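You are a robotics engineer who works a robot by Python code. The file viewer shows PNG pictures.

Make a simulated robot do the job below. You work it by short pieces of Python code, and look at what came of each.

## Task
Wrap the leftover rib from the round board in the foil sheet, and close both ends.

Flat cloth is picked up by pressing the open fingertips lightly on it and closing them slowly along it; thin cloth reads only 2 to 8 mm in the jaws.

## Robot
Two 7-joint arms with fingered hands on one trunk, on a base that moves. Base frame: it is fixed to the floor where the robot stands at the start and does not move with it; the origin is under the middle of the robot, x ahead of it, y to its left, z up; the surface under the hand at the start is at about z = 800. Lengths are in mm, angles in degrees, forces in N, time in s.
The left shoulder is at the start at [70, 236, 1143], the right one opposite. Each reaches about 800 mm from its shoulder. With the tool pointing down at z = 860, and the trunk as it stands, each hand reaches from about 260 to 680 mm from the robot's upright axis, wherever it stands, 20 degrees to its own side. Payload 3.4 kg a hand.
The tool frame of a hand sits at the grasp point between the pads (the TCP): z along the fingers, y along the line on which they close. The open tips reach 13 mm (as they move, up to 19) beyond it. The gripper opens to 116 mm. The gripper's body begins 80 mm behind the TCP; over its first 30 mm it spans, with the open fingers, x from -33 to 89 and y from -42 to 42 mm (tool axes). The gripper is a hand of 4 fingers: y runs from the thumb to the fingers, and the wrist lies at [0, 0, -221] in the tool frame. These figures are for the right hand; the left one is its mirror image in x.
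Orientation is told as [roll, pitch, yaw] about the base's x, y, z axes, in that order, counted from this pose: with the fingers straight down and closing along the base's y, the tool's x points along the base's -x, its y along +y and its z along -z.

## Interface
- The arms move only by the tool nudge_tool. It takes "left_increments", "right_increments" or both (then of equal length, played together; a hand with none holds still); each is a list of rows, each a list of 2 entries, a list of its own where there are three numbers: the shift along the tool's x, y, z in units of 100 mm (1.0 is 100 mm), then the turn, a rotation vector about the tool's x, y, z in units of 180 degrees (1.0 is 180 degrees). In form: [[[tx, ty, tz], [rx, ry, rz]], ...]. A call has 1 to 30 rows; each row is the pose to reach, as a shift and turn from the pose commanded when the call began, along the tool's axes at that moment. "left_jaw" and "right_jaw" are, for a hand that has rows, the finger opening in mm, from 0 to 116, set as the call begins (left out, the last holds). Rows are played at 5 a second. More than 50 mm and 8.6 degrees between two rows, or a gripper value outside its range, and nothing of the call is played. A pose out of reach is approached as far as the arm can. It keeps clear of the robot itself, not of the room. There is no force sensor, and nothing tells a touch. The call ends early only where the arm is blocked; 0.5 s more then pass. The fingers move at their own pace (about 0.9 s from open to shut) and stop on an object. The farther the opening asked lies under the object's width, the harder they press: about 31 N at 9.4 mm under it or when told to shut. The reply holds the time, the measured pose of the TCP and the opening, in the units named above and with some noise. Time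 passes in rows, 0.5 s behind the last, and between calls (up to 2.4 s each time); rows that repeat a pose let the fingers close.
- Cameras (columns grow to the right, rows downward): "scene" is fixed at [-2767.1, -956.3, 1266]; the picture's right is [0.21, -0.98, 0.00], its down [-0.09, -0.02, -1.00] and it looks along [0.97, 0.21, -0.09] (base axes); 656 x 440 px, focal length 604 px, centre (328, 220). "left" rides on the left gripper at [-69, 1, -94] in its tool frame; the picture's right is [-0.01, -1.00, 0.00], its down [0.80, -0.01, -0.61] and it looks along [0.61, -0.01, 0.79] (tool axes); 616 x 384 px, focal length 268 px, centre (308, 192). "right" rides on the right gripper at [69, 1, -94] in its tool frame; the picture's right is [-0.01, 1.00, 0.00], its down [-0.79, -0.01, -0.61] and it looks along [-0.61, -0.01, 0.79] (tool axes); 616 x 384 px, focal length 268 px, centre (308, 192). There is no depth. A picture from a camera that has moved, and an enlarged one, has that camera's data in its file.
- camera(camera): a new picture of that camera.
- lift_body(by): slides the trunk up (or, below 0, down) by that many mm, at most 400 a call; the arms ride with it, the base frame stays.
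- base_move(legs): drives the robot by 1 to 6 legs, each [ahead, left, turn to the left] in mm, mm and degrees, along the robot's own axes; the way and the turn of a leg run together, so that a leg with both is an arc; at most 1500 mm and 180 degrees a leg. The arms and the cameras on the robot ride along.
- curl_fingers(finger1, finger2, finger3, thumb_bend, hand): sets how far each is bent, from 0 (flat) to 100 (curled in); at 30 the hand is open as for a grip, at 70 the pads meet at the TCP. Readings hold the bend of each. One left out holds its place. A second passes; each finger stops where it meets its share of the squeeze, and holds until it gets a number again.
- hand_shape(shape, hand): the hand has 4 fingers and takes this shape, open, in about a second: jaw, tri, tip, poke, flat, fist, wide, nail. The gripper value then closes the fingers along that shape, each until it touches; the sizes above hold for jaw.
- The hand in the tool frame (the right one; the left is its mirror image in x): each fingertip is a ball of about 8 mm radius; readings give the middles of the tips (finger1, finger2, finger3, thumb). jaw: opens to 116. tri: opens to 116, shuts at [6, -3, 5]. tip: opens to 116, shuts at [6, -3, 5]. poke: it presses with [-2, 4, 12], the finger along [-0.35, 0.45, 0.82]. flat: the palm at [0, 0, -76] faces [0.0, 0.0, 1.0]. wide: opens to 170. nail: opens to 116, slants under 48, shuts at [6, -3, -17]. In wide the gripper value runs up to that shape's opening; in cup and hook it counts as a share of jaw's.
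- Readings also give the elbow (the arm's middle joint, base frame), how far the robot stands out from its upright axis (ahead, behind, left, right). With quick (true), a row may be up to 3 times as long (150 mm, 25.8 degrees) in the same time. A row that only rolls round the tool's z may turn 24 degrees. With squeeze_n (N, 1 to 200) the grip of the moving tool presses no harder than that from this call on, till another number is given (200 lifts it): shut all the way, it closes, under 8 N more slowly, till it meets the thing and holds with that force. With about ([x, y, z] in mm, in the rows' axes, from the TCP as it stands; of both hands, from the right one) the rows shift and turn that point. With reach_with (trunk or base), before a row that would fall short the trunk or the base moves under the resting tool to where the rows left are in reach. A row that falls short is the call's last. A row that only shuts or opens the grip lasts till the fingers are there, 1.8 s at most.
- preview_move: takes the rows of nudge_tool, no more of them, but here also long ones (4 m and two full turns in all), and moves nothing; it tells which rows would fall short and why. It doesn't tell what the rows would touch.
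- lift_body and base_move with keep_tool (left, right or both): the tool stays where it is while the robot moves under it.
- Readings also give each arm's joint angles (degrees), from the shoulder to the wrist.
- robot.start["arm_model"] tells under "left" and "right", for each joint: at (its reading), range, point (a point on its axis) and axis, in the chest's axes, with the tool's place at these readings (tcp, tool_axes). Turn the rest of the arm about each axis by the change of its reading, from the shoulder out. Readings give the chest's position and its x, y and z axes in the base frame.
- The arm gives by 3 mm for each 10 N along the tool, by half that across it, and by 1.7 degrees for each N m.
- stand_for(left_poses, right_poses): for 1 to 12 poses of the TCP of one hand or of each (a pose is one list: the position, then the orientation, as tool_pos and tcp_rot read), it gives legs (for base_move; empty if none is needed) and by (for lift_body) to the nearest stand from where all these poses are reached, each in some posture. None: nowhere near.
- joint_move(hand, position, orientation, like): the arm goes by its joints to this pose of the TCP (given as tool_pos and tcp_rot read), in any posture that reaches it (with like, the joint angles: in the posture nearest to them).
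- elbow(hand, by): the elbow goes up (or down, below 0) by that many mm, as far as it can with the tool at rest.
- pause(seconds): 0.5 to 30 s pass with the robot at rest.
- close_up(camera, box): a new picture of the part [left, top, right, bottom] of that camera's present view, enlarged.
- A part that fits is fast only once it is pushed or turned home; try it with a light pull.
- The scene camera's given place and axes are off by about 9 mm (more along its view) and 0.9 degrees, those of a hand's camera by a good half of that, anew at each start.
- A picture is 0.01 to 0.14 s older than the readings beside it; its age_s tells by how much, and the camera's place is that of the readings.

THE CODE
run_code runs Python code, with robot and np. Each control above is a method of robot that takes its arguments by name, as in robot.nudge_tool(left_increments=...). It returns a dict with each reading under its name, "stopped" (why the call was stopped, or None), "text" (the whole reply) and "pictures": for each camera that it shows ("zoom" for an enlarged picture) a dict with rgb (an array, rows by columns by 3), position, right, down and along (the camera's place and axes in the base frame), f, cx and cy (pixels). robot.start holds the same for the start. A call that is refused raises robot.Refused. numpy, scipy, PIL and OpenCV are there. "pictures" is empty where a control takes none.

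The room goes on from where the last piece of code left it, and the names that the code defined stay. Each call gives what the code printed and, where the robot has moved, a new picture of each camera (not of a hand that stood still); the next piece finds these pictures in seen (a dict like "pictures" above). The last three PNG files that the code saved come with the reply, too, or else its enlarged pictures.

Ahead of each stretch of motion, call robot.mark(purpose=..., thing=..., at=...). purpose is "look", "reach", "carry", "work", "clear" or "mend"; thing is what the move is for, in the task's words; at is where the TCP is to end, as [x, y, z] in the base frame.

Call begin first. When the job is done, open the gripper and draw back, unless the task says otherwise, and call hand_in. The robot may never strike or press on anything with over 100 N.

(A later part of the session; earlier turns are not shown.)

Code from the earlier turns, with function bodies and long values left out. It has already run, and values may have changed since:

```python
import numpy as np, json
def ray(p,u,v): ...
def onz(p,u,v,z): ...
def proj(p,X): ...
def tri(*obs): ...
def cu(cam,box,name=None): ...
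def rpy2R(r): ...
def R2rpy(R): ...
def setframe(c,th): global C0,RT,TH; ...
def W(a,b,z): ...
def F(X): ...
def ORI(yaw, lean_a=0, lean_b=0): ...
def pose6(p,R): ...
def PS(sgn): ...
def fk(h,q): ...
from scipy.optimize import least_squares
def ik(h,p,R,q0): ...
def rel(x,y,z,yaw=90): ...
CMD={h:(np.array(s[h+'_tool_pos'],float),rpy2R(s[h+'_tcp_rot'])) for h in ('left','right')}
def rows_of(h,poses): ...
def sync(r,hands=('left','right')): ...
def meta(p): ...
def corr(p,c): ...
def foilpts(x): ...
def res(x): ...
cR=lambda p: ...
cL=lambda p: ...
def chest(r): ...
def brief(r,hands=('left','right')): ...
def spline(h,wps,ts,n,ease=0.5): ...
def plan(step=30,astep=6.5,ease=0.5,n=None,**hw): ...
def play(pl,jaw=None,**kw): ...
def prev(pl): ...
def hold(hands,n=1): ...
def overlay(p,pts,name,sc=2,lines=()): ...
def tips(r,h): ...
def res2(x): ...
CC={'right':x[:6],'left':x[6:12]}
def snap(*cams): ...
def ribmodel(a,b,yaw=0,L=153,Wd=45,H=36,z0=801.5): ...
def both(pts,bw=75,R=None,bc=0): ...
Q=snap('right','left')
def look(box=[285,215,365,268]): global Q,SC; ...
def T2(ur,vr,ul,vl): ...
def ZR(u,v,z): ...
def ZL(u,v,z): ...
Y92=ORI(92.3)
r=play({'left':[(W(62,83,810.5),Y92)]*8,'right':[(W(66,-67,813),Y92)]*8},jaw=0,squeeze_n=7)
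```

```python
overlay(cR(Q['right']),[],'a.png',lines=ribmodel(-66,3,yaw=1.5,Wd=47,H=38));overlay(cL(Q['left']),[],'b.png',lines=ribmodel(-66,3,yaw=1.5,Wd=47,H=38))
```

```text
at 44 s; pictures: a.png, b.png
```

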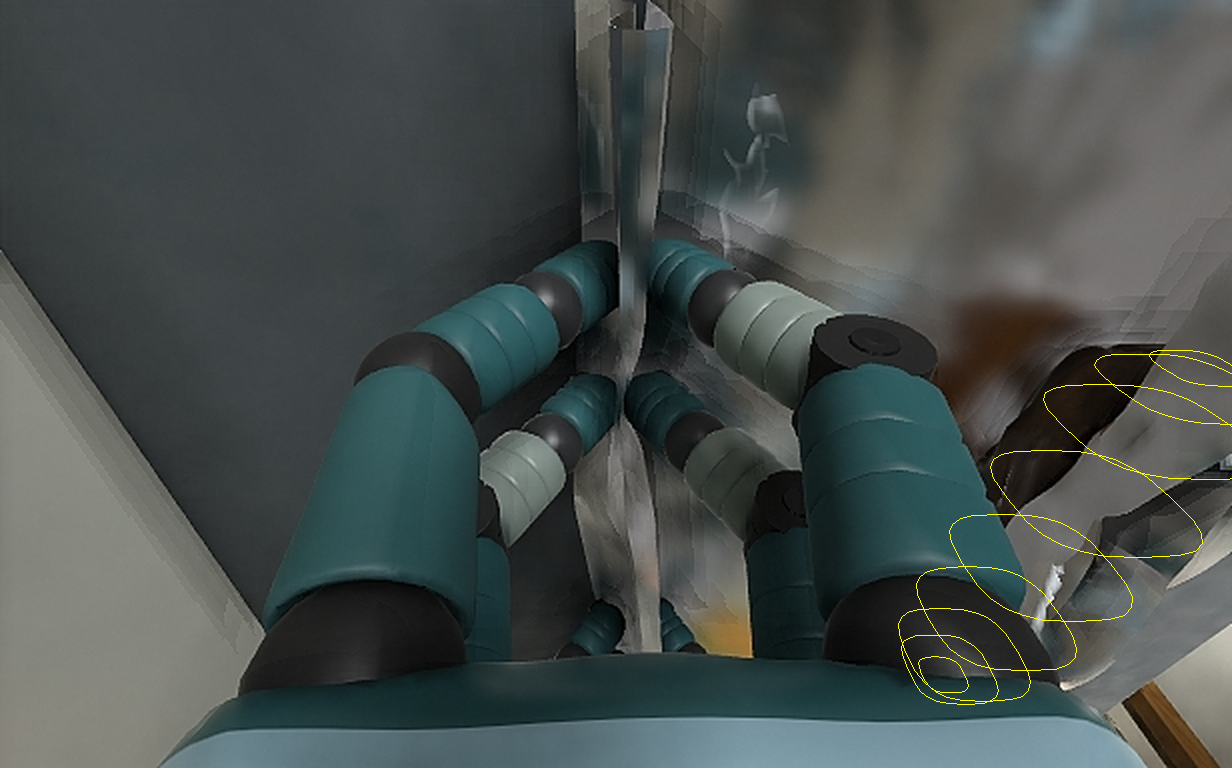

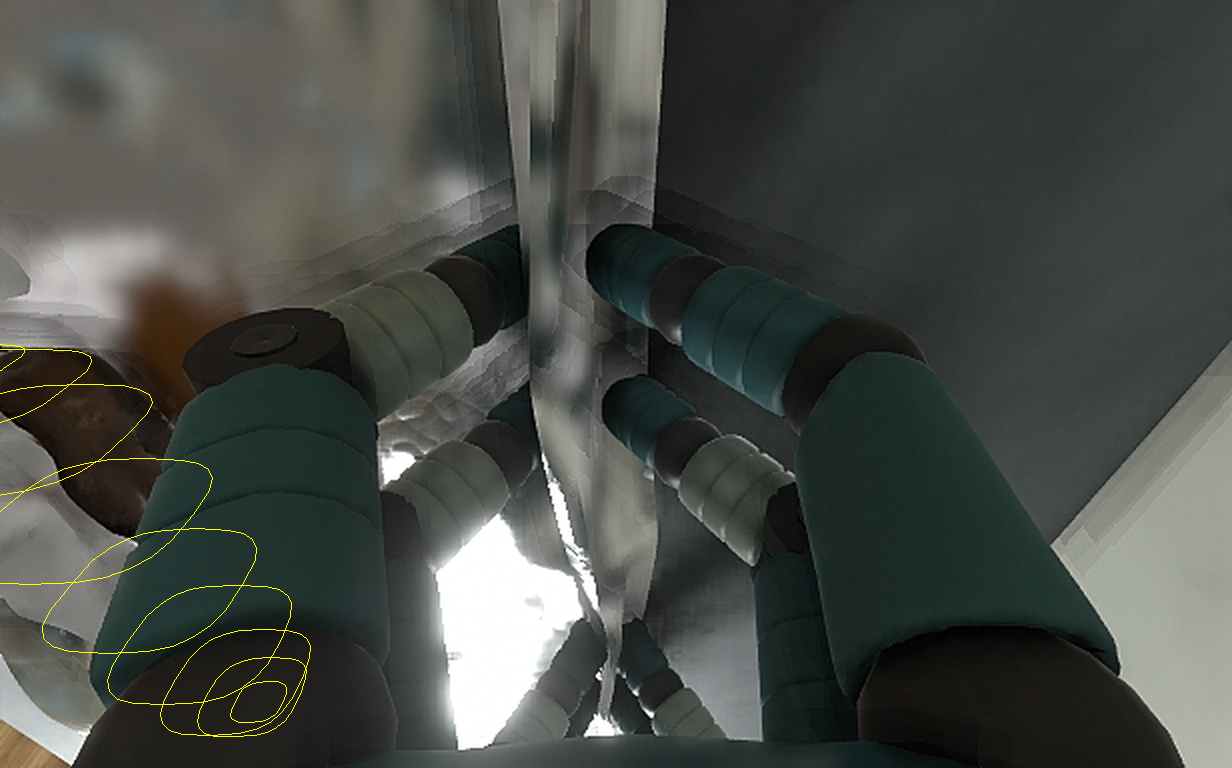

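```python
PC=np.array([-66.,7.]);PY=2.3
def PK(d,b,z):
    c,s_=np.cos(np.radians(PY)),np.sin(np.radians(PY))
    return W(PC[0]+c*d-s_*b,PC[1]+s_*d+c*b,z)
def bothp(pts,bw=75,bc=0,lean=0):
    return {'left':[(PK(d,bc+bw,z),ORI(90+PY)) for d,z in pts],'right':[(PK(d,bc-bw,z),ORI(90+PY)) for d,z in pts]}
print(F(PK(130,70,813)),F(PK(130,-80,813)))
robot.mark(purpose='work',thing='fold the far side of the foil over the rib',at=PK(-42,-80,850).tolist())
arc=[(125,828),(112,855),(91,882),(61,900),(31,906),(5,905),(-20,894),(-36,877),(-41,858)]
pl=plan(step=17,ease=0.3,**bothp(arc,bc=-4))
for h in pl: pl[h]=[(CMD[h][0]+[0,0,1.5],CMD[h][1])]*2+pl[h]
print(len(pl['left']),prev(pl))
r=play(pl,jaw=0,squeeze_n=18);brief(r);look()
```

```text
[ 61.1  82.2 813. ] [ 67.1 -67.7 813. ]
17 every row is in reach
left fingertips at the last pose, as now bent (base frame): [[406.0, -27.0, 854.0], [404.0, -65.0, 854.0], [422.0, -66.0, 854.0], [423.0, -29.0, 854.0]]
right fingertips at the last pose, as now bent (base frame): [[398.0, -215.0, 852.0], [403.0, -177.0, 852.0], [418.0, -178.0, 852.0], [413.0, -216.0, 852.0]]
t 48.5 stopped None
left base [420.5 -46.5 857.9] foil [-111.8   76.4  857.9] rot [-0.2, 0.0, 85.1] w 0.1 err [-2.   0.4 -0.1] 
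   bend [65.0, 67.0, 73.0, 70.0] tips [[-18.7, 15.0, 4.4], [19.1, 12.3, 3.9], [18.8, -0.4, 4.2], [-18.4, -0.1, 4.1]] 
   q [93.3, 35.2, -106.3, 132.0, -97.9, 77.6, 99.9] elbow [464.5, 245.0, 1152.2]
right base [ 410.2 -195.5  858.6] foil [-103.4  -72.7  858.6] rot [0.1, 0.0, 85.1] w 0.0 err [0.5 0.8 0.6] 
   bend [68.0, 70.0, 70.0, 70.0] tips [[18.5, 10.0, 6.2], [-18.6, 6.9, 6.2], [-18.7, -6.8, 6.3], [18.5, -5.0, 5.6]] 
   q [66.5, 36.8, -82.5, 130.3, -108.8, 96.8, 88.7] elbow [348.3, -490.6, 1052.1]
at 49 s; pictures: scene, right, left, right.png, left.png, s.png
```

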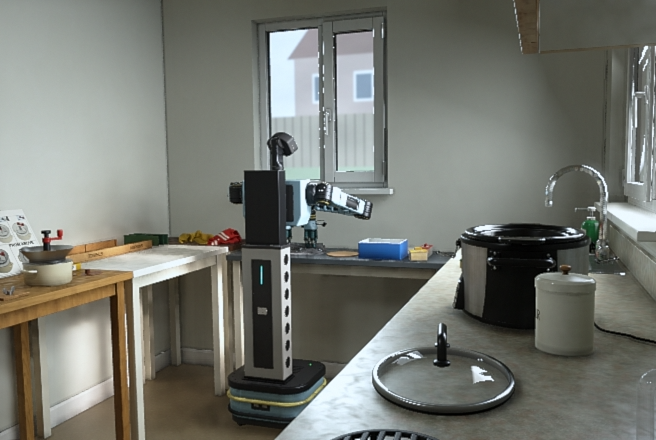

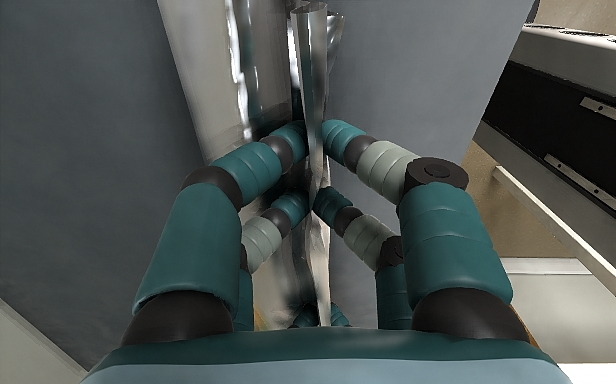

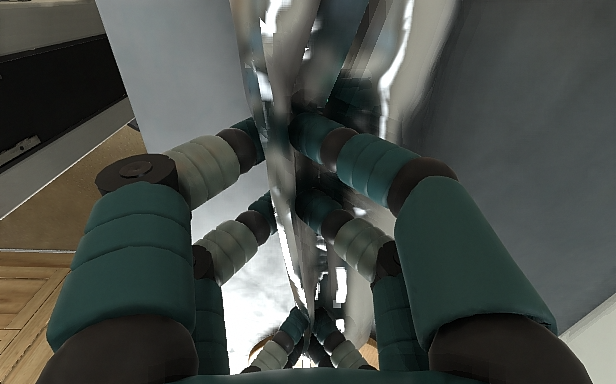

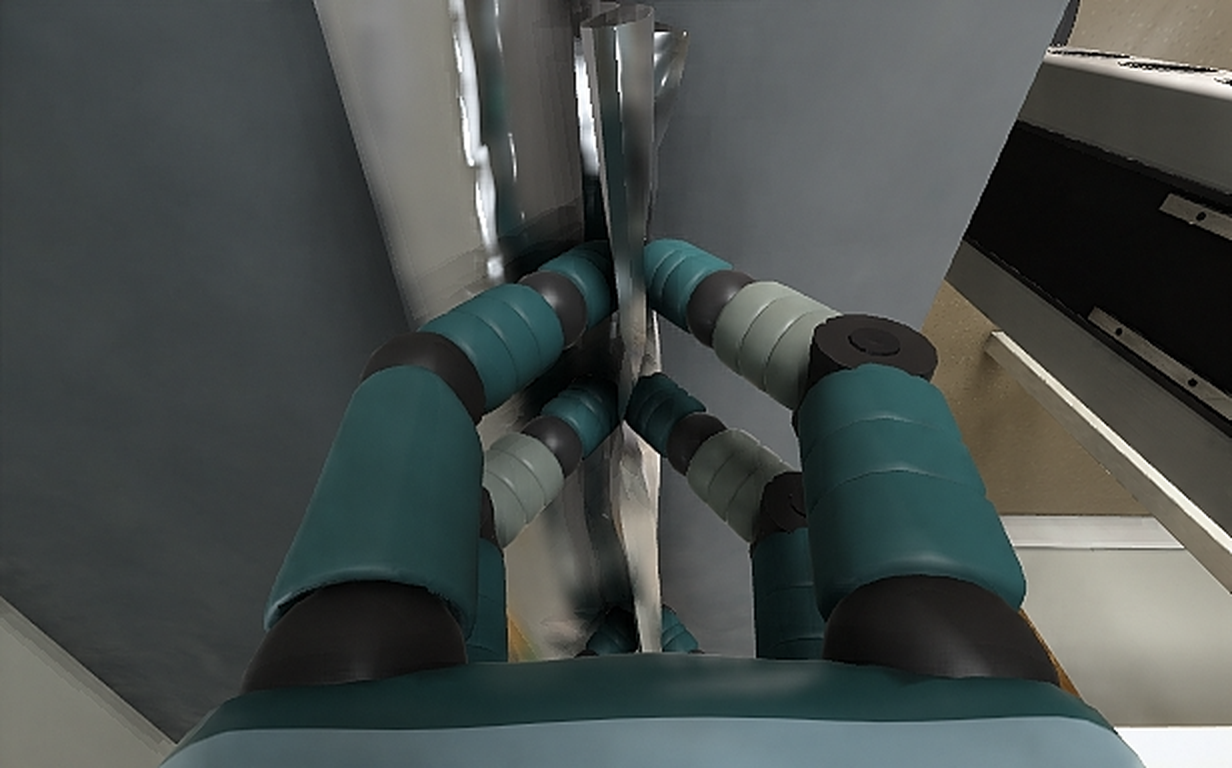

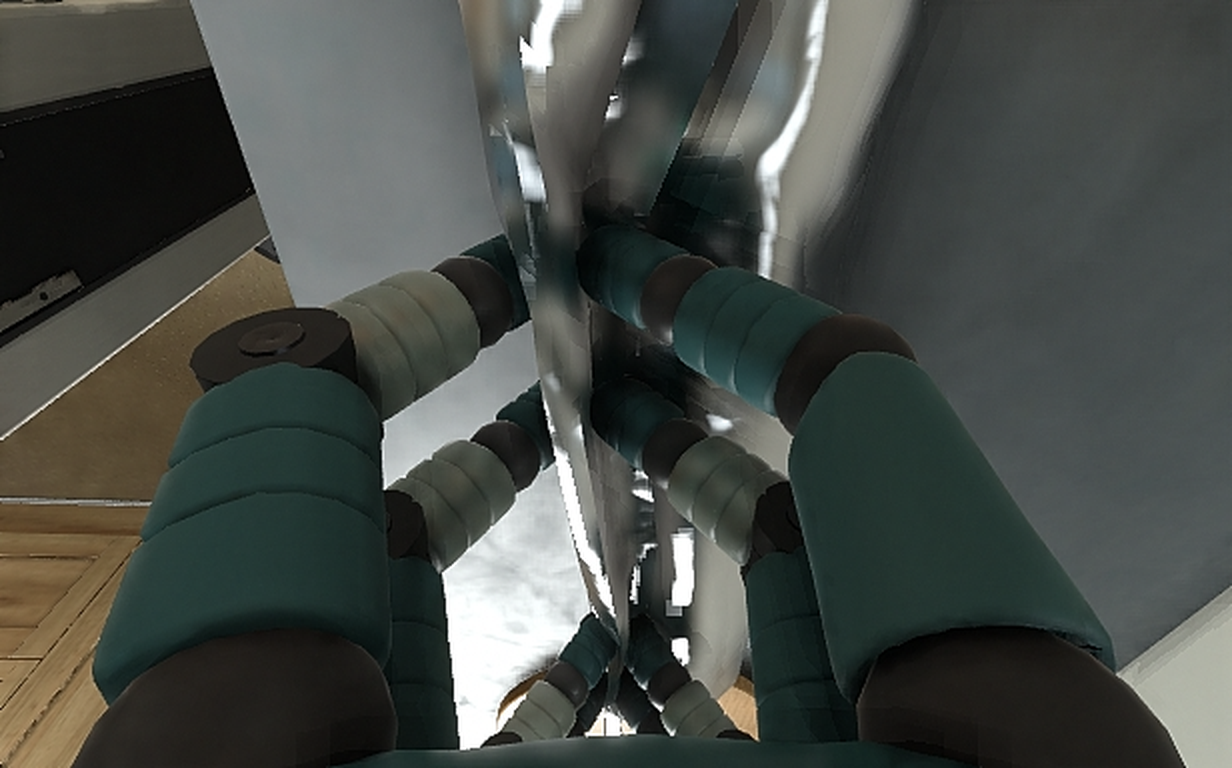

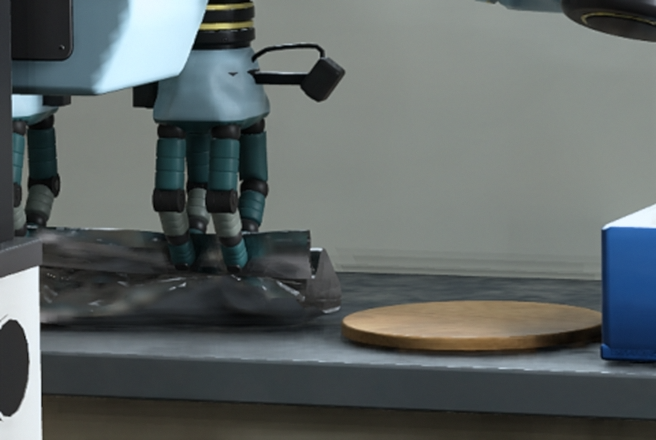

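```python
for z in (820,835,850):
    print(z,'far',[ZR(u,v,z) for u,v in [(314,0),(410,330),(510,615)]],[ZL(u,v,z) for u,v in [(915,0),(835,240),(742,600)]])
    print(z,'near',[ZR(u,v,z) for u,v in [(688,35),(660,200),(660,550)]])
# scene camera correction from known fingertips
sA=cu('scene',[280,232,335,262],'sA.png')
print(np.array([F(t) for t in np.r_[tips(r,'left'),tips(r,'right')]]))
print(proj(sA,tips(r,'right')))
u1=cu('right',[200,0,420,140],'u1.png')
u2=cu('left',[220,260,400,384],'u2.png')
```

```text
820 far [array([ -36.3, -138.4,  820. ]), array([-40.4, -57.9, 820. ]), array([-56.9, 104.2, 820. ])] [array([-56.2, 138.4, 820. ]), array([-56.9,  87.8, 820. ]), array([-47.2, -82. , 820. ])]
820 near [array([-115. , -135.1,  820. ]), array([-112.1,  -99.2,  820. ]), array([-125.3,   50.7,  820. ])]
835 far [array([ -42.9, -139.2,  835. ]), array([-46.5, -67.5, 835. ]), array([-61.2,  77.1, 835. ])] [array([-63.3, 138.5, 835. ]), array([-64. ,  93.6, 835. ]), array([-55.4, -56.8, 835. ])]
835 near [array([-113. , -136.3,  835. ]), array([-110.4, -104.3,  835. ]), array([-122.2,   29.3,  835. ])]
850 far [array([ -49.4, -140. ,  850. ]), array([-52.6, -77. , 850. ]), array([-65.5,  49.9, 850. ])] [array([-70.5, 138.6, 850. ]), array([-71.1,  99.5, 850. ]), array([-63.6, -31.6, 850. ])]
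850 near [array([-111. , -137.4,  850. ]), array([-108.7, -109.3,  850. ]), array([-119.1,    8. ,  850. ])]
[[-127.6   94.5  853.4]
 [-123.3   56.9  854. ]
 [-110.7   57.7  853.7]
 [-112.5   94.8  853.8]
 [-112.6  -91.6  852.4]
 [-111.   -54.4  852.4]
 [ -97.3  -53.7  852.3]
 [ -97.6  -91.   853. ]]
[[430.5 144.3]
 [355.3 140.5]
 [364.7 137.2]
 [440.7 139.1]]
at 49 s; pictures: sA.png, u1.png, u2.png
```

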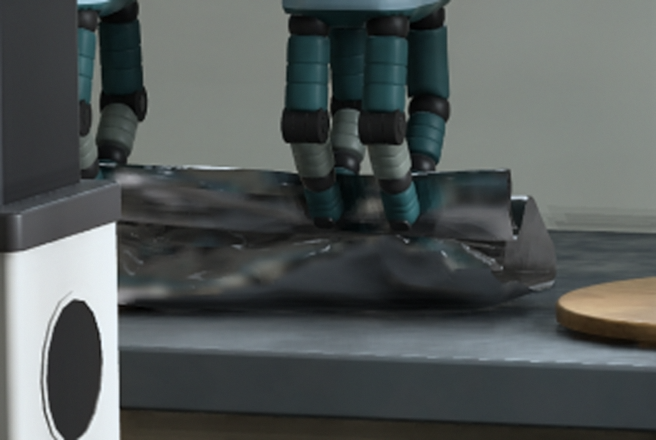

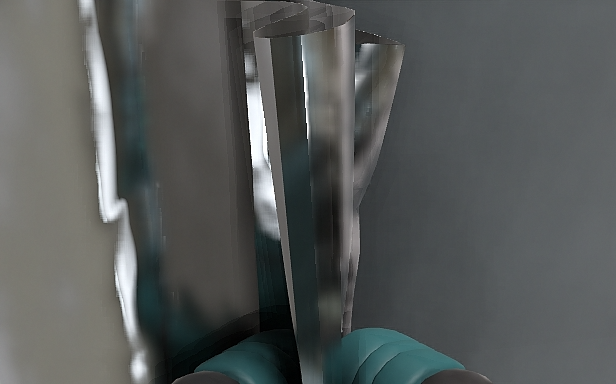

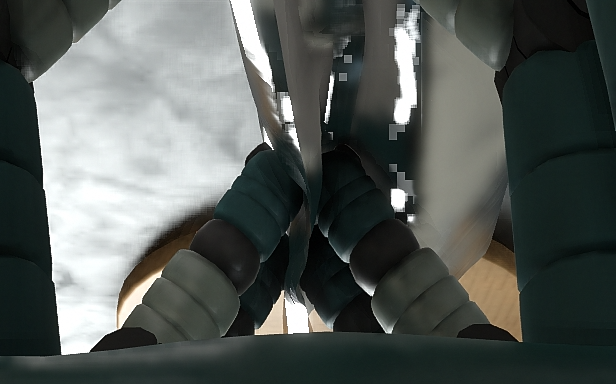

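```python
robot.mark(purpose='work',thing='smooth the second flap down round the rib',at=PK(-14,-70,822).tolist())
pl=plan(n=4,ease=0.3,**bothp([(-42,872),(-41,896)],bc=-4))
for h in pl: pl[h]=[CMD[h]]+pl[h]
r=play(pl,jaw=26,squeeze_n=6)
pl=plan(n=4,ease=0.3,**bothp([(-10,903),(22,897)],bc=-4,bw=68))
print(prev(pl))
r=play(pl,jaw=72);brief(r);look([280,225,350,265])
```

```text
every row is in reach
left fingertips at the last pose, as now bent (base frame): [[464.0, -39.0, 892.0], [461.0, -76.0, 892.0], [503.0, -80.0, 892.0], [506.0, -43.0, 892.0]]
right fingertips at the last pose, as now bent (base frame): [[450.0, -212.0, 893.0], [454.0, -174.0, 892.0], [496.0, -178.0, 893.0], [492.0, -216.0, 893.0]]
t 52.0 stopped None
left base [483.3 -59.4 897.6] foil [-47.9  71.5 897.6] rot [0.2, -0.1, 85.0] w 72.0 err [-1.4 -0.1  0.6] 
   bend [45.0, 45.0, 45.0, 45.0] tips [[-18.9, 44.0, 5.9], [18.8, 44.0, 4.2], [19.3, -43.9, 5.0], [-18.5, -43.7, 4.1]] 
   q [95.9, 34.4, -100.2, 120.3, -89.4, 81.7, 88.0] elbow [465.8, 243.6, 1161.4]
right base [ 473.5 -195.   896. ] foil [-40.6 -64.2 896. ] rot [0.3, 0.0, 85.0] w 70.5 err [ 0.5 -0.2 -1. ] 
   bend [45.0, 45.0, 46.0, 46.0] tips [[19.6, 43.9, 4.6], [-19.1, 43.7, 4.9], [-18.4, -44.0, 4.6], [18.5, -43.9, 4.4]] 
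   q [72.0, 32.4, -76.9, 117.9, -102.0, 99.9, 80.2] elbow [367.2, -477.0, 1069.7]
at 52 s; pictures: scene, right, left, right.png, left.png, s.png
```

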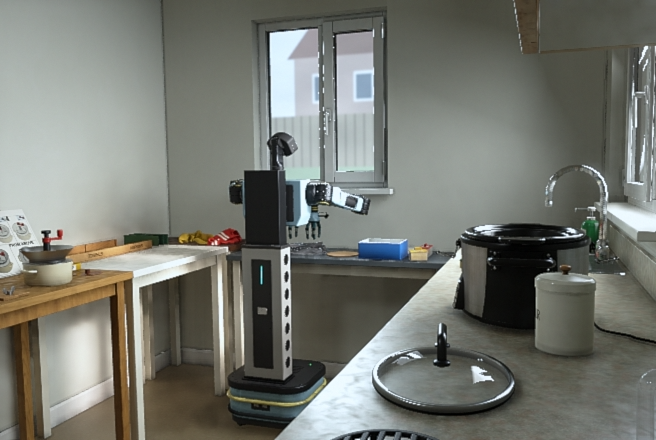

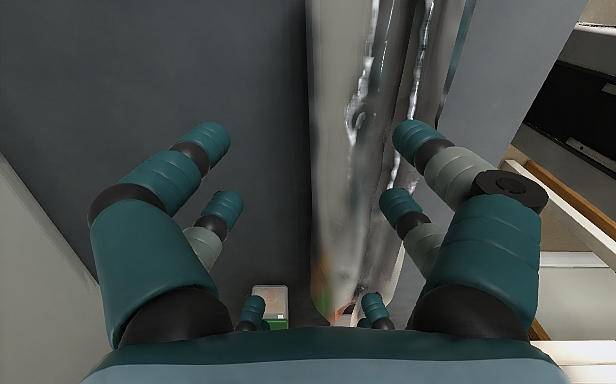

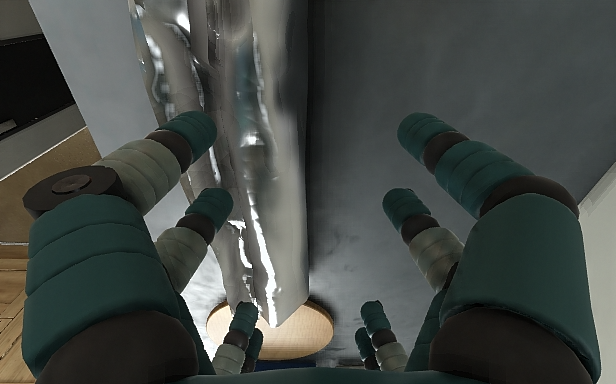

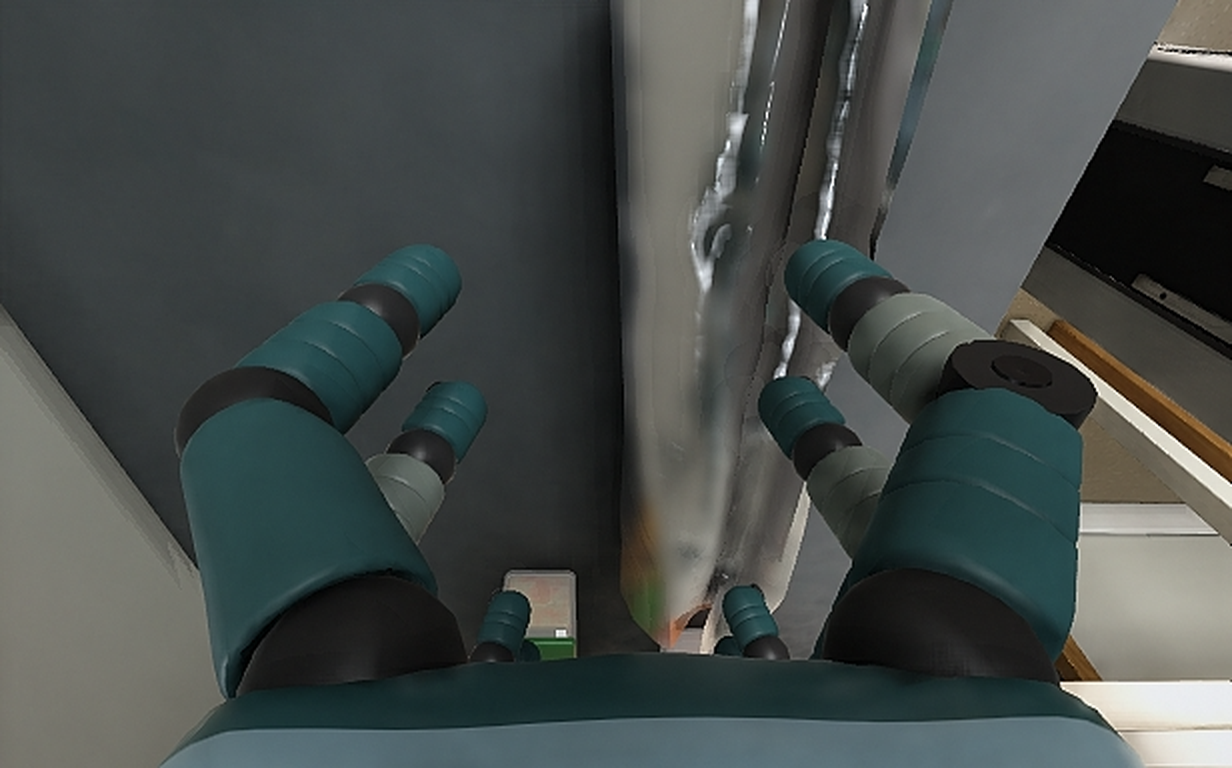

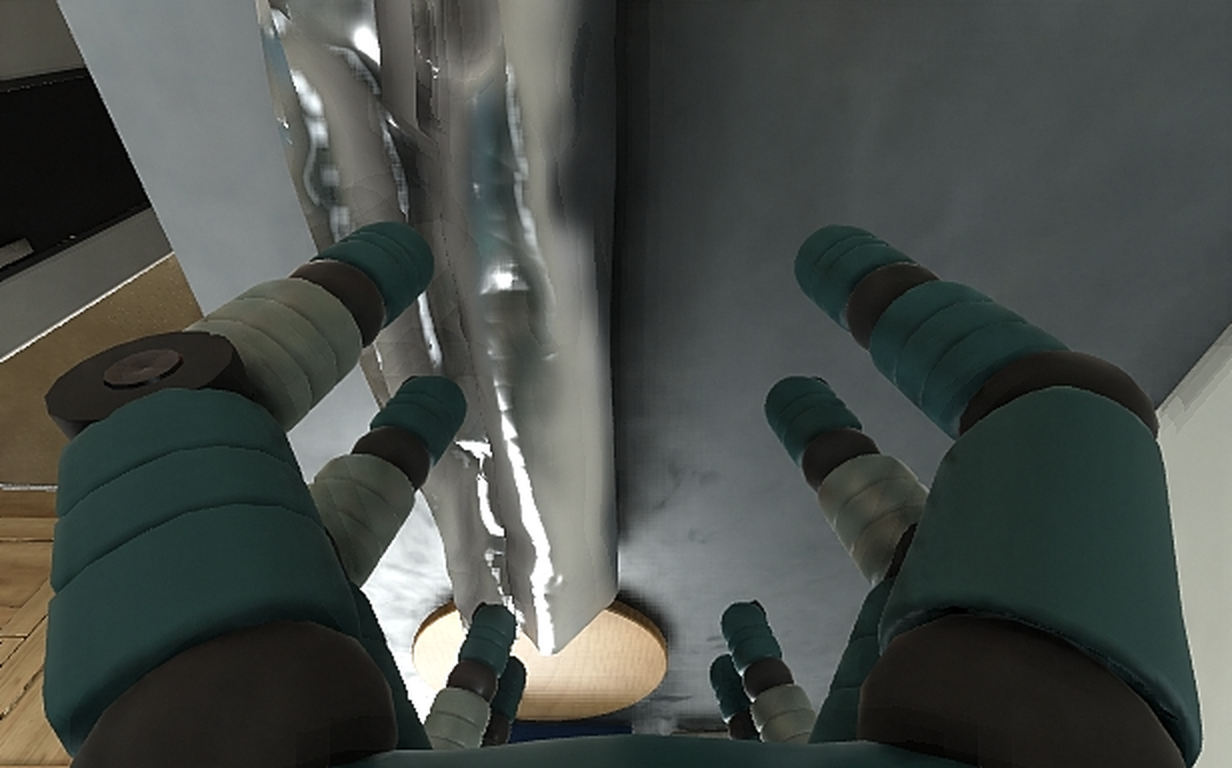

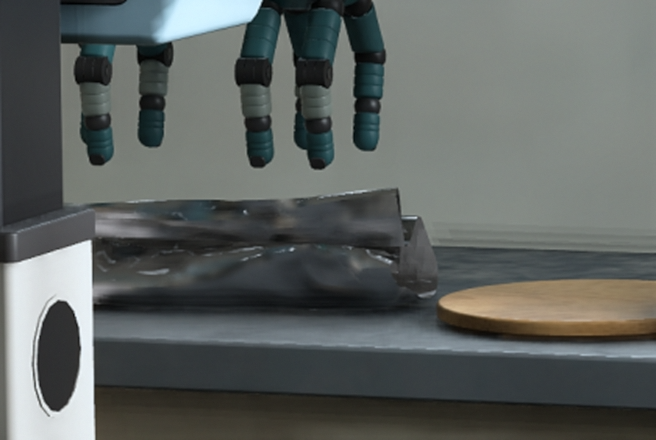

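```python
T=np.r_[tips(r,'left'),tips(r,'right')]
SK=[(SC,T[4],320,153),(SC,T[5],260,151),(SC,T[7],366,136),(SC,T[1],100,150),(SC,T[2],152,133)]
def ress(c):
    o=[]
    for p,X,u,v in SK: o+=list((proj(corr(p,c),X)-[u,v])/2.)
    return np.r_[o,c[:3]/0.6,c[3:]/6]
so=least_squares(ress,np.zeros(6));CC['scene']=so.x;print(so.x,so.fun)
cS=lambda p:corr(p,CC['scene'])
def SA(p,u,v,a):
    o,d=ray(cS(p),u,v);of=F(o);df=d@RT;return of+df*(a-of[0])/df[0]
def SZ(p,u,v,z): return F(onz(cS(p),u,v,z))
print('hem top',[SA(SC,u,v,-112) for u,v in [(100,203),(250,200),(398,188)]])
print('hem root',[SA(SC,u,v,-108) for u,v in [(100,238),(250,240),(400,247)]])
print('bottom',[SA(SC,u,v,-100) for u,v in [(100,303),(250,305),(395,307)]],[SZ(SC,u,v,801) for u,v in [(100,303),(250,305),(395,307),(437,292)]])
print('far top',SA(SC,418,216,-65),SA(SC,438,270,-42))
def T3(*o):
    cams={'r':cR(Q['right']),'l':cL(Q['left']),'s':cS(SC)}
    X,e=tri(*[(cams[c],u/(1 if c=='s' else 2),v/(1 if c=='s' else 2)) for c,u,v in o]);return F(X),np.round(e,1)
print('far top corner, right end',T3(('l',550,655),('s',418,216)),'far low',T3(('l',618,595),('s',437,280)))
for z in (820,850,868):
    print(z,'far',[ZR(u,v,z) for u,v in [(610,0),(622,300),(622,590)]],[ZL(u,v,z) for u,v in [(617,0),(612,300),(618,590)]])
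    print(z,'near',[ZR(u,v,z) for u,v in [(950,0),(880,240),(805,520)]],[ZL(u,v,z) for u,v in [(255,0),(315,250),(375,390),(455,600)]])
```

```text
[ 0.5  0.2  1.   1.  -0.5 -0.4] [ 1.   0.2 -0.5  1.  -0.2  0.5  0.  -1.5 -0.3 -0.3  0.8  0.4  1.7  0.2
 -0.1 -0.1]
hem top [array([-112. ,   43.2,  863.1]), array([-112. ,  -50.9,  867. ]), array([-112. , -142.2,  876. ])]
hem root [array([-108. ,   45.4,  841.8]), array([-108. ,  -48.9,  843. ]), array([-108. , -141.3,  841.3])]
bottom [array([-100. ,   49.7,  802.1]), array([-100. ,  -44.9,  803.7]), array([-100. , -134.7,  805.1])] [array([-92.7,  52.8, 801. ]), array([-82.2, -38.1, 801. ]), array([ -72.6, -124.9,  801. ]), array([  -7.7, -128.5,  801. ])]
far top [ -65.  -137.5  853.9] [ -42.  -141.3  819.1]
far top corner, right end (array([ -71.3, -140.6,  856.1]), array([1.5, 1.5])) far low (array([ -37. , -141.9,  817.2]), array([5.4, 5.4]))
820 far [array([ -36. , -132.2,  820. ]), array([-43.5, -41.4, 820. ]), array([-52.7, 152.5, 820. ])] [array([-51.2, 129.9, 820. ]), array([-48.2,  42.7, 820. ]), array([ -35.5, -142.1,  820. ])]
820 near [array([-128.5, -135.9,  820. ]), array([-132.8,  -67.7,  820. ]), array([-145.9,   86. ,  820. ])] [array([-143.9,  124.9,  820. ]), array([-147.9,   56.9,  820. ]), array([-140.9,   -2.1,  820. ]), array([-128.6, -155. ,  820. ])]
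850 far [array([ -35.6, -133.3,  850. ]), array([-41.8, -57.8, 850. ]), array([-49.4, 103.3, 850. ])] [array([-51.8, 130.8, 850. ]), array([-49.3,  59. , 850. ]), array([-38.9, -93.3, 850. ])]
850 near [array([-112.5, -136.3,  850. ]), array([-116. ,  -79.6,  850. ]), array([-126.9,   48.1,  850. ])] [array([-128.1,  126.7,  850. ]), array([-131.4,   70.7,  850. ]), array([-125.7,   22.1,  850. ]), array([-115.6, -103.9,  850. ])]
868 far [array([ -35.4, -133.9,  868. ]), array([-40.8, -67.6, 868. ]), array([-47.5,  73.8, 868. ])] [array([-52.2, 131.4, 868. ]), array([-50. ,  68.8, 868. ]), array([-40.9, -64. , 868. ])]
868 near [array([-102.9, -136.5,  868. ]), array([-106. ,  -86.7,  868. ]), array([-115.5,   25.3,  868. ])] [array([-118.7,  127.8,  868. ]), array([-121.5,   79. ,  868. ]), array([-116.6,   36.6,  868. ]), array([-107.7,  -73.2,  868. ])]
at 52 s; pictures: none, as the robot has not moved
```

```python
PC=np.array([-107.5,4.]);PY=3.6
pl=plan(step=11,ease=0.3,**bothp([(68,880),(63,866),(50,861),(36,853),(30,838),(30,823)],bc=-1,bw=66))
print(len(pl['left']),prev(pl))
r=play(pl,jaw=84);brief(r);look([280,225,350,265])
```

```text
9 every row is in reach
left fingertips at the last pose, as now bent (base frame): [[406.0, -34.0, 818.0], [404.0, -72.0, 818.0], [491.0, -78.0, 818.0], [494.0, -41.0, 818.0]]
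right fingertips at the last pose, as now bent (base frame): [[396.0, -204.0, 818.0], [399.0, -166.0, 818.0], [487.0, -172.0, 818.0], [484.0, -209.0, 819.0]]
t 54.4 stopped None
left base [449.2 -56.2 822.7] foil [-82.1  70.4 822.7] rot [0.1, -0.2, 86.5] w 84.5 err [-0.5 -0.3 -0.3] 
   bend [41.0, 41.0, 41.0, 41.0] tips [[-19.2, 49.5, 5.0], [18.9, 48.7, 4.9], [19.4, -49.8, 5.0], [-18.1, -49.8, 5.1]] 
   q [89.9, 32.6, -108.5, 123.8, -100.7, 74.8, 96.6] elbow [470.7, 235.2, 1130.4]
right base [ 441.9 -187.8  821.6] foil [-72.9 -61.1 821.6] rot [0.1, 0.0, 86.2] w 83.4 err [ 0.5 -0.1 -1.4] 
   bend [41.0, 41.0, 41.0, 42.0] tips [[19.4, 49.3, 5.2], [-19.2, 50.5, 5.2], [-19.9, -50.4, 5.2], [19.4, -49.5, 4.0]] 
   q [64.7, 33.5, -84.4, 121.2, -112.4, 93.4, 82.2] elbow [351.5, -479.5, 1036.9]
at 54 s; pictures: scene, right, left, right.png, left.png, s.png
```

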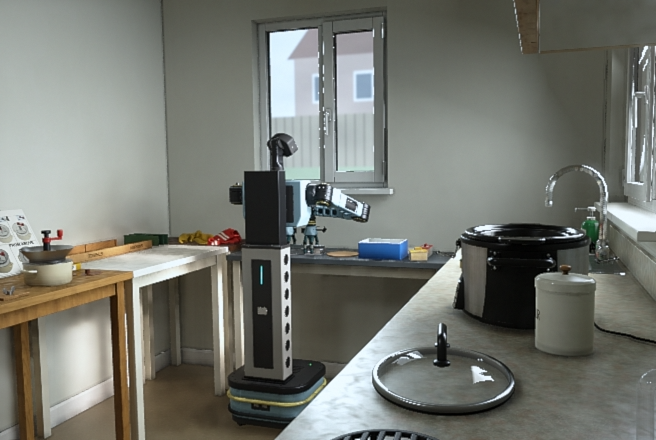

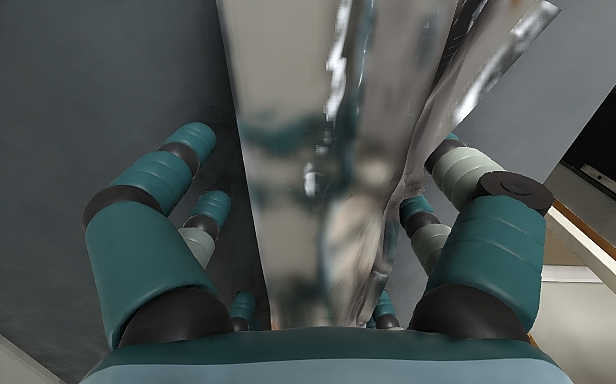

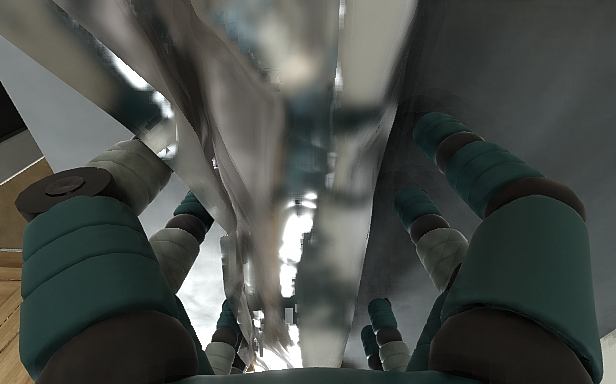

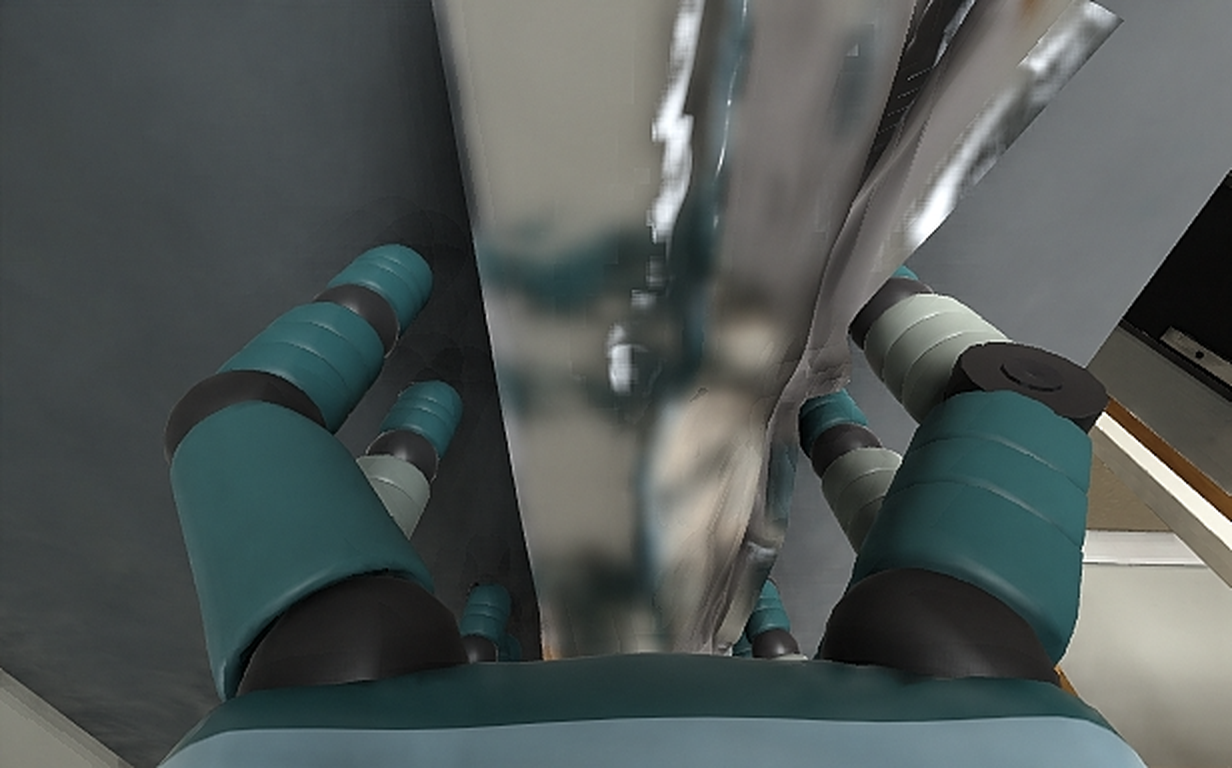

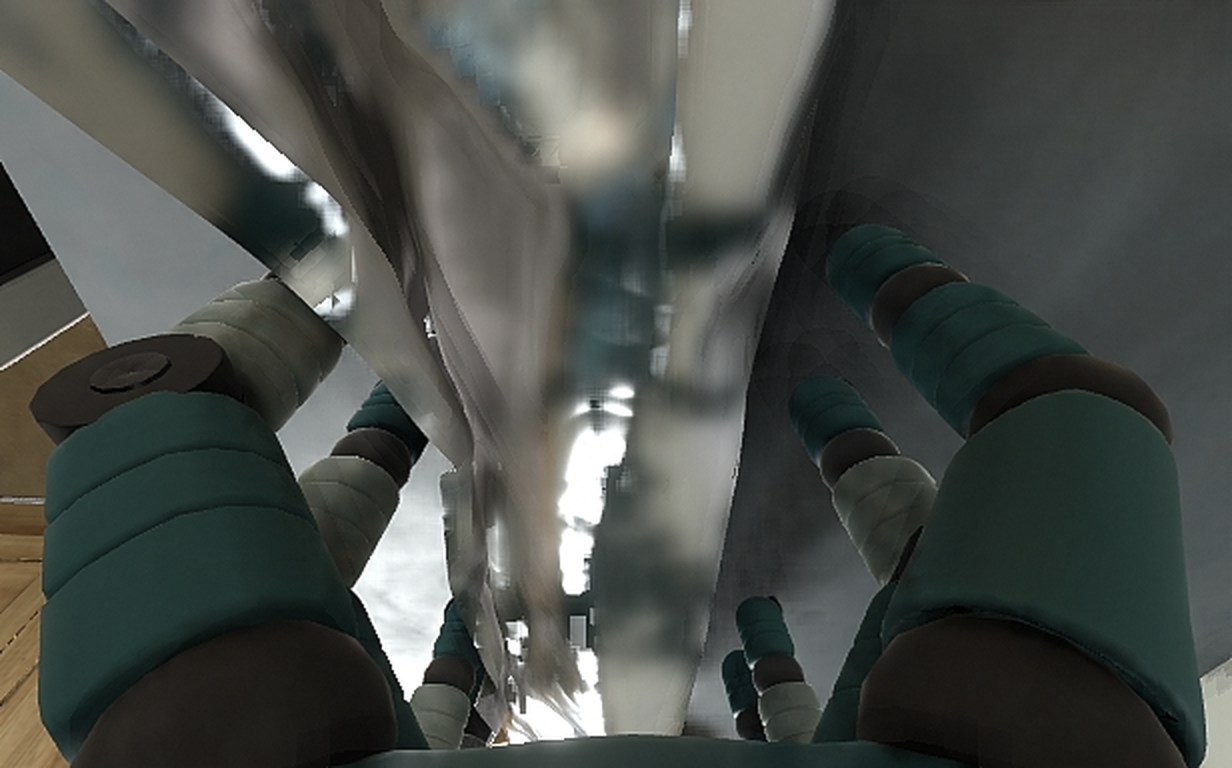

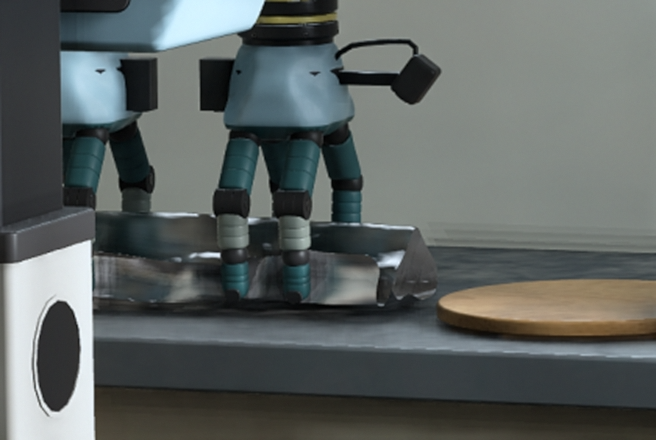

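```python
print('hem corner R',T3(('r',1122,18),('s',378,303)),T3(('r',1122,18),('s',378,262)))
for z in (810,825,840):
    print(z,'R',[ZR(u,v,z) for u,v in [(1122,18),(905,262),(845,390),(798,410),(770,580)]])
    print(z,'L',[ZL(u,v,z) for u,v in [(0,72),(275,280),(345,345),(460,470),(445,475),(450,595)]])
for z in (818,):
    print(z,'far',[ZR(u,v,z) for u,v in [(432,0),(490,350),(542,650)]],[ZL(u,v,z) for u,v in [(838,0),(752,380),(686,730)]])
sA=cu('scene',[288,236,332,258],'sA.png')
u1=cu('right',[370,60,530,300],'u1.png')
u2=cu('left',[100,100,300,340],'u2.png')
```

```text
hem corner R (array([-150.6, -137.6,  815.7]), array([4.8, 4.8])) (array([-135.1, -135.2,  836.5]), array([2.1, 2.1]))
810 R [array([-157.6, -133.1,  810. ]), array([-137. ,  -84.8,  810. ]), array([-135.3,  -46.8,  810. ]), array([-124.2,  -39.1,  810. ]), array([-136.5,   45.3,  810. ])]
810 L [array([-194. ,  112.1,  810. ]), array([-159.1,   75.2,  810. ]), array([-147.7,   59.1,  810. ]), array([-124.7,   17.8,  810. ]), array([-129.2,   15.5,  810. ]), array([-134.3,  -47.4,  810. ])]
825 R [array([-145.5, -133.2,  825. ]), array([-127.5,  -91.3,  825. ]), array([-126. ,  -58.2,  825. ]), array([-116.4,  -51.5,  825. ]), array([-127.1,   21.8,  825. ])]
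825 L [array([-179.7,  115.1,  825. ]), array([-149.6,   83.4,  825. ]), array([-139.8,   69.5,  825. ]), array([-119.9,   34. ,  825. ]), array([-123.8,   32. ,  825. ]), array([-128.3,  -22.1,  825. ])]
840 R [array([-133.3, -133.3,  840. ]), array([-118. ,  -97.7,  840. ]), array([-116.8,  -69.6,  840. ]), array([-108.6,  -63.9,  840. ]), array([-117.7,   -1.6,  840. ])]
840 L [array([-165.3,  118.2,  840. ]), array([-140.1,   91.5,  840. ]), array([-131.9,   79.9,  840. ]), array([-115.2,   50.1,  840. ]), array([-118.5,   48.4,  840. ]), array([-122.2,    3.1,  840. ])]
818 far [array([ -37.1, -128.5,  818. ]), array([-40.9, -60.7, 818. ]), array([-50.1,  85.7, 818. ])] [array([-55.4, 133.6, 818. ]), array([-51.4,  61.3, 818. ]), array([ -34.2, -141.9,  818. ])]
at 54 s; pictures: sA.png, u1.png, u2.png
```

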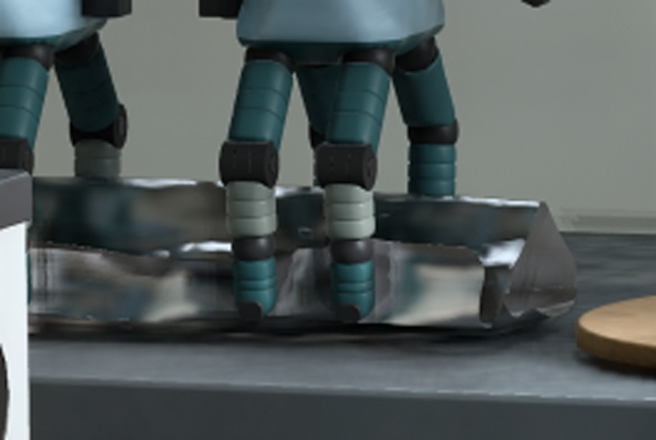

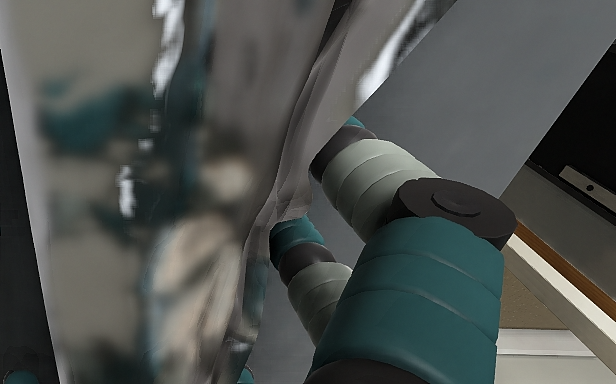

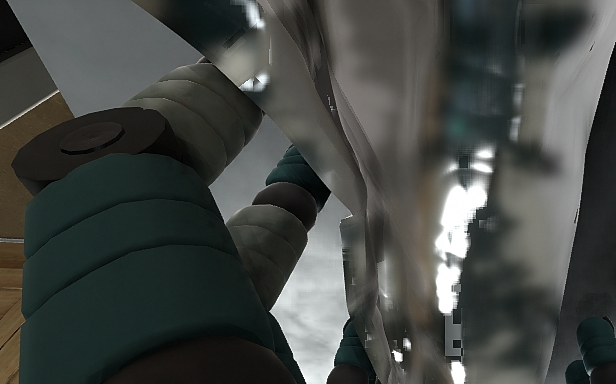

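```python
pl=plan(n=2,**bothp([(28,826)],bc=-1,bw=66))
for h in pl: pl[h]+=[pl[h][-1]]*4
r=play(pl,jaw=40,squeeze_n=6);brief(r);look([280,225,350,265])
```

```text
t 56.2 stopped None
left base [445.8 -56.3 825.7] foil [-85.5  69.9 825.7] rot [0.1, -0.2, 86.5] w 32.8 err [-1.9 -0.5 -0.3] 
   bend [61.0, 57.0, 57.0, 59.0] tips [[-19.3, 22.0, 4.7], [19.2, 27.0, 4.5], [18.9, -26.5, 5.0], [-17.8, -23.6, 4.7]] 
   q [89.7, 32.6, -108.8, 124.1, -101.2, 74.7, 97.1] elbow [472.0, 237.2, 1134.7]
right base [ 440.  -188.7  825.4] foil [-74.6 -62.2 825.4] rot [0.1, 0.0, 86.2] w 35.5 err [ 0.6 -1.2 -0.6] 
   bend [60.0, 56.0, 55.0, 59.0] tips [[18.4, 22.5, 4.0], [-19.3, 28.8, 4.2], [-19.0, -28.4, 4.8], [19.1, -21.5, 4.5]] 
   q [64.7, 33.6, -85.0, 121.4, -112.7, 93.0, 82.4] elbow [354.5, -481.3, 1042.6]
at 57 s; pictures: scene, right, left, right.png, left.png, s.png
```

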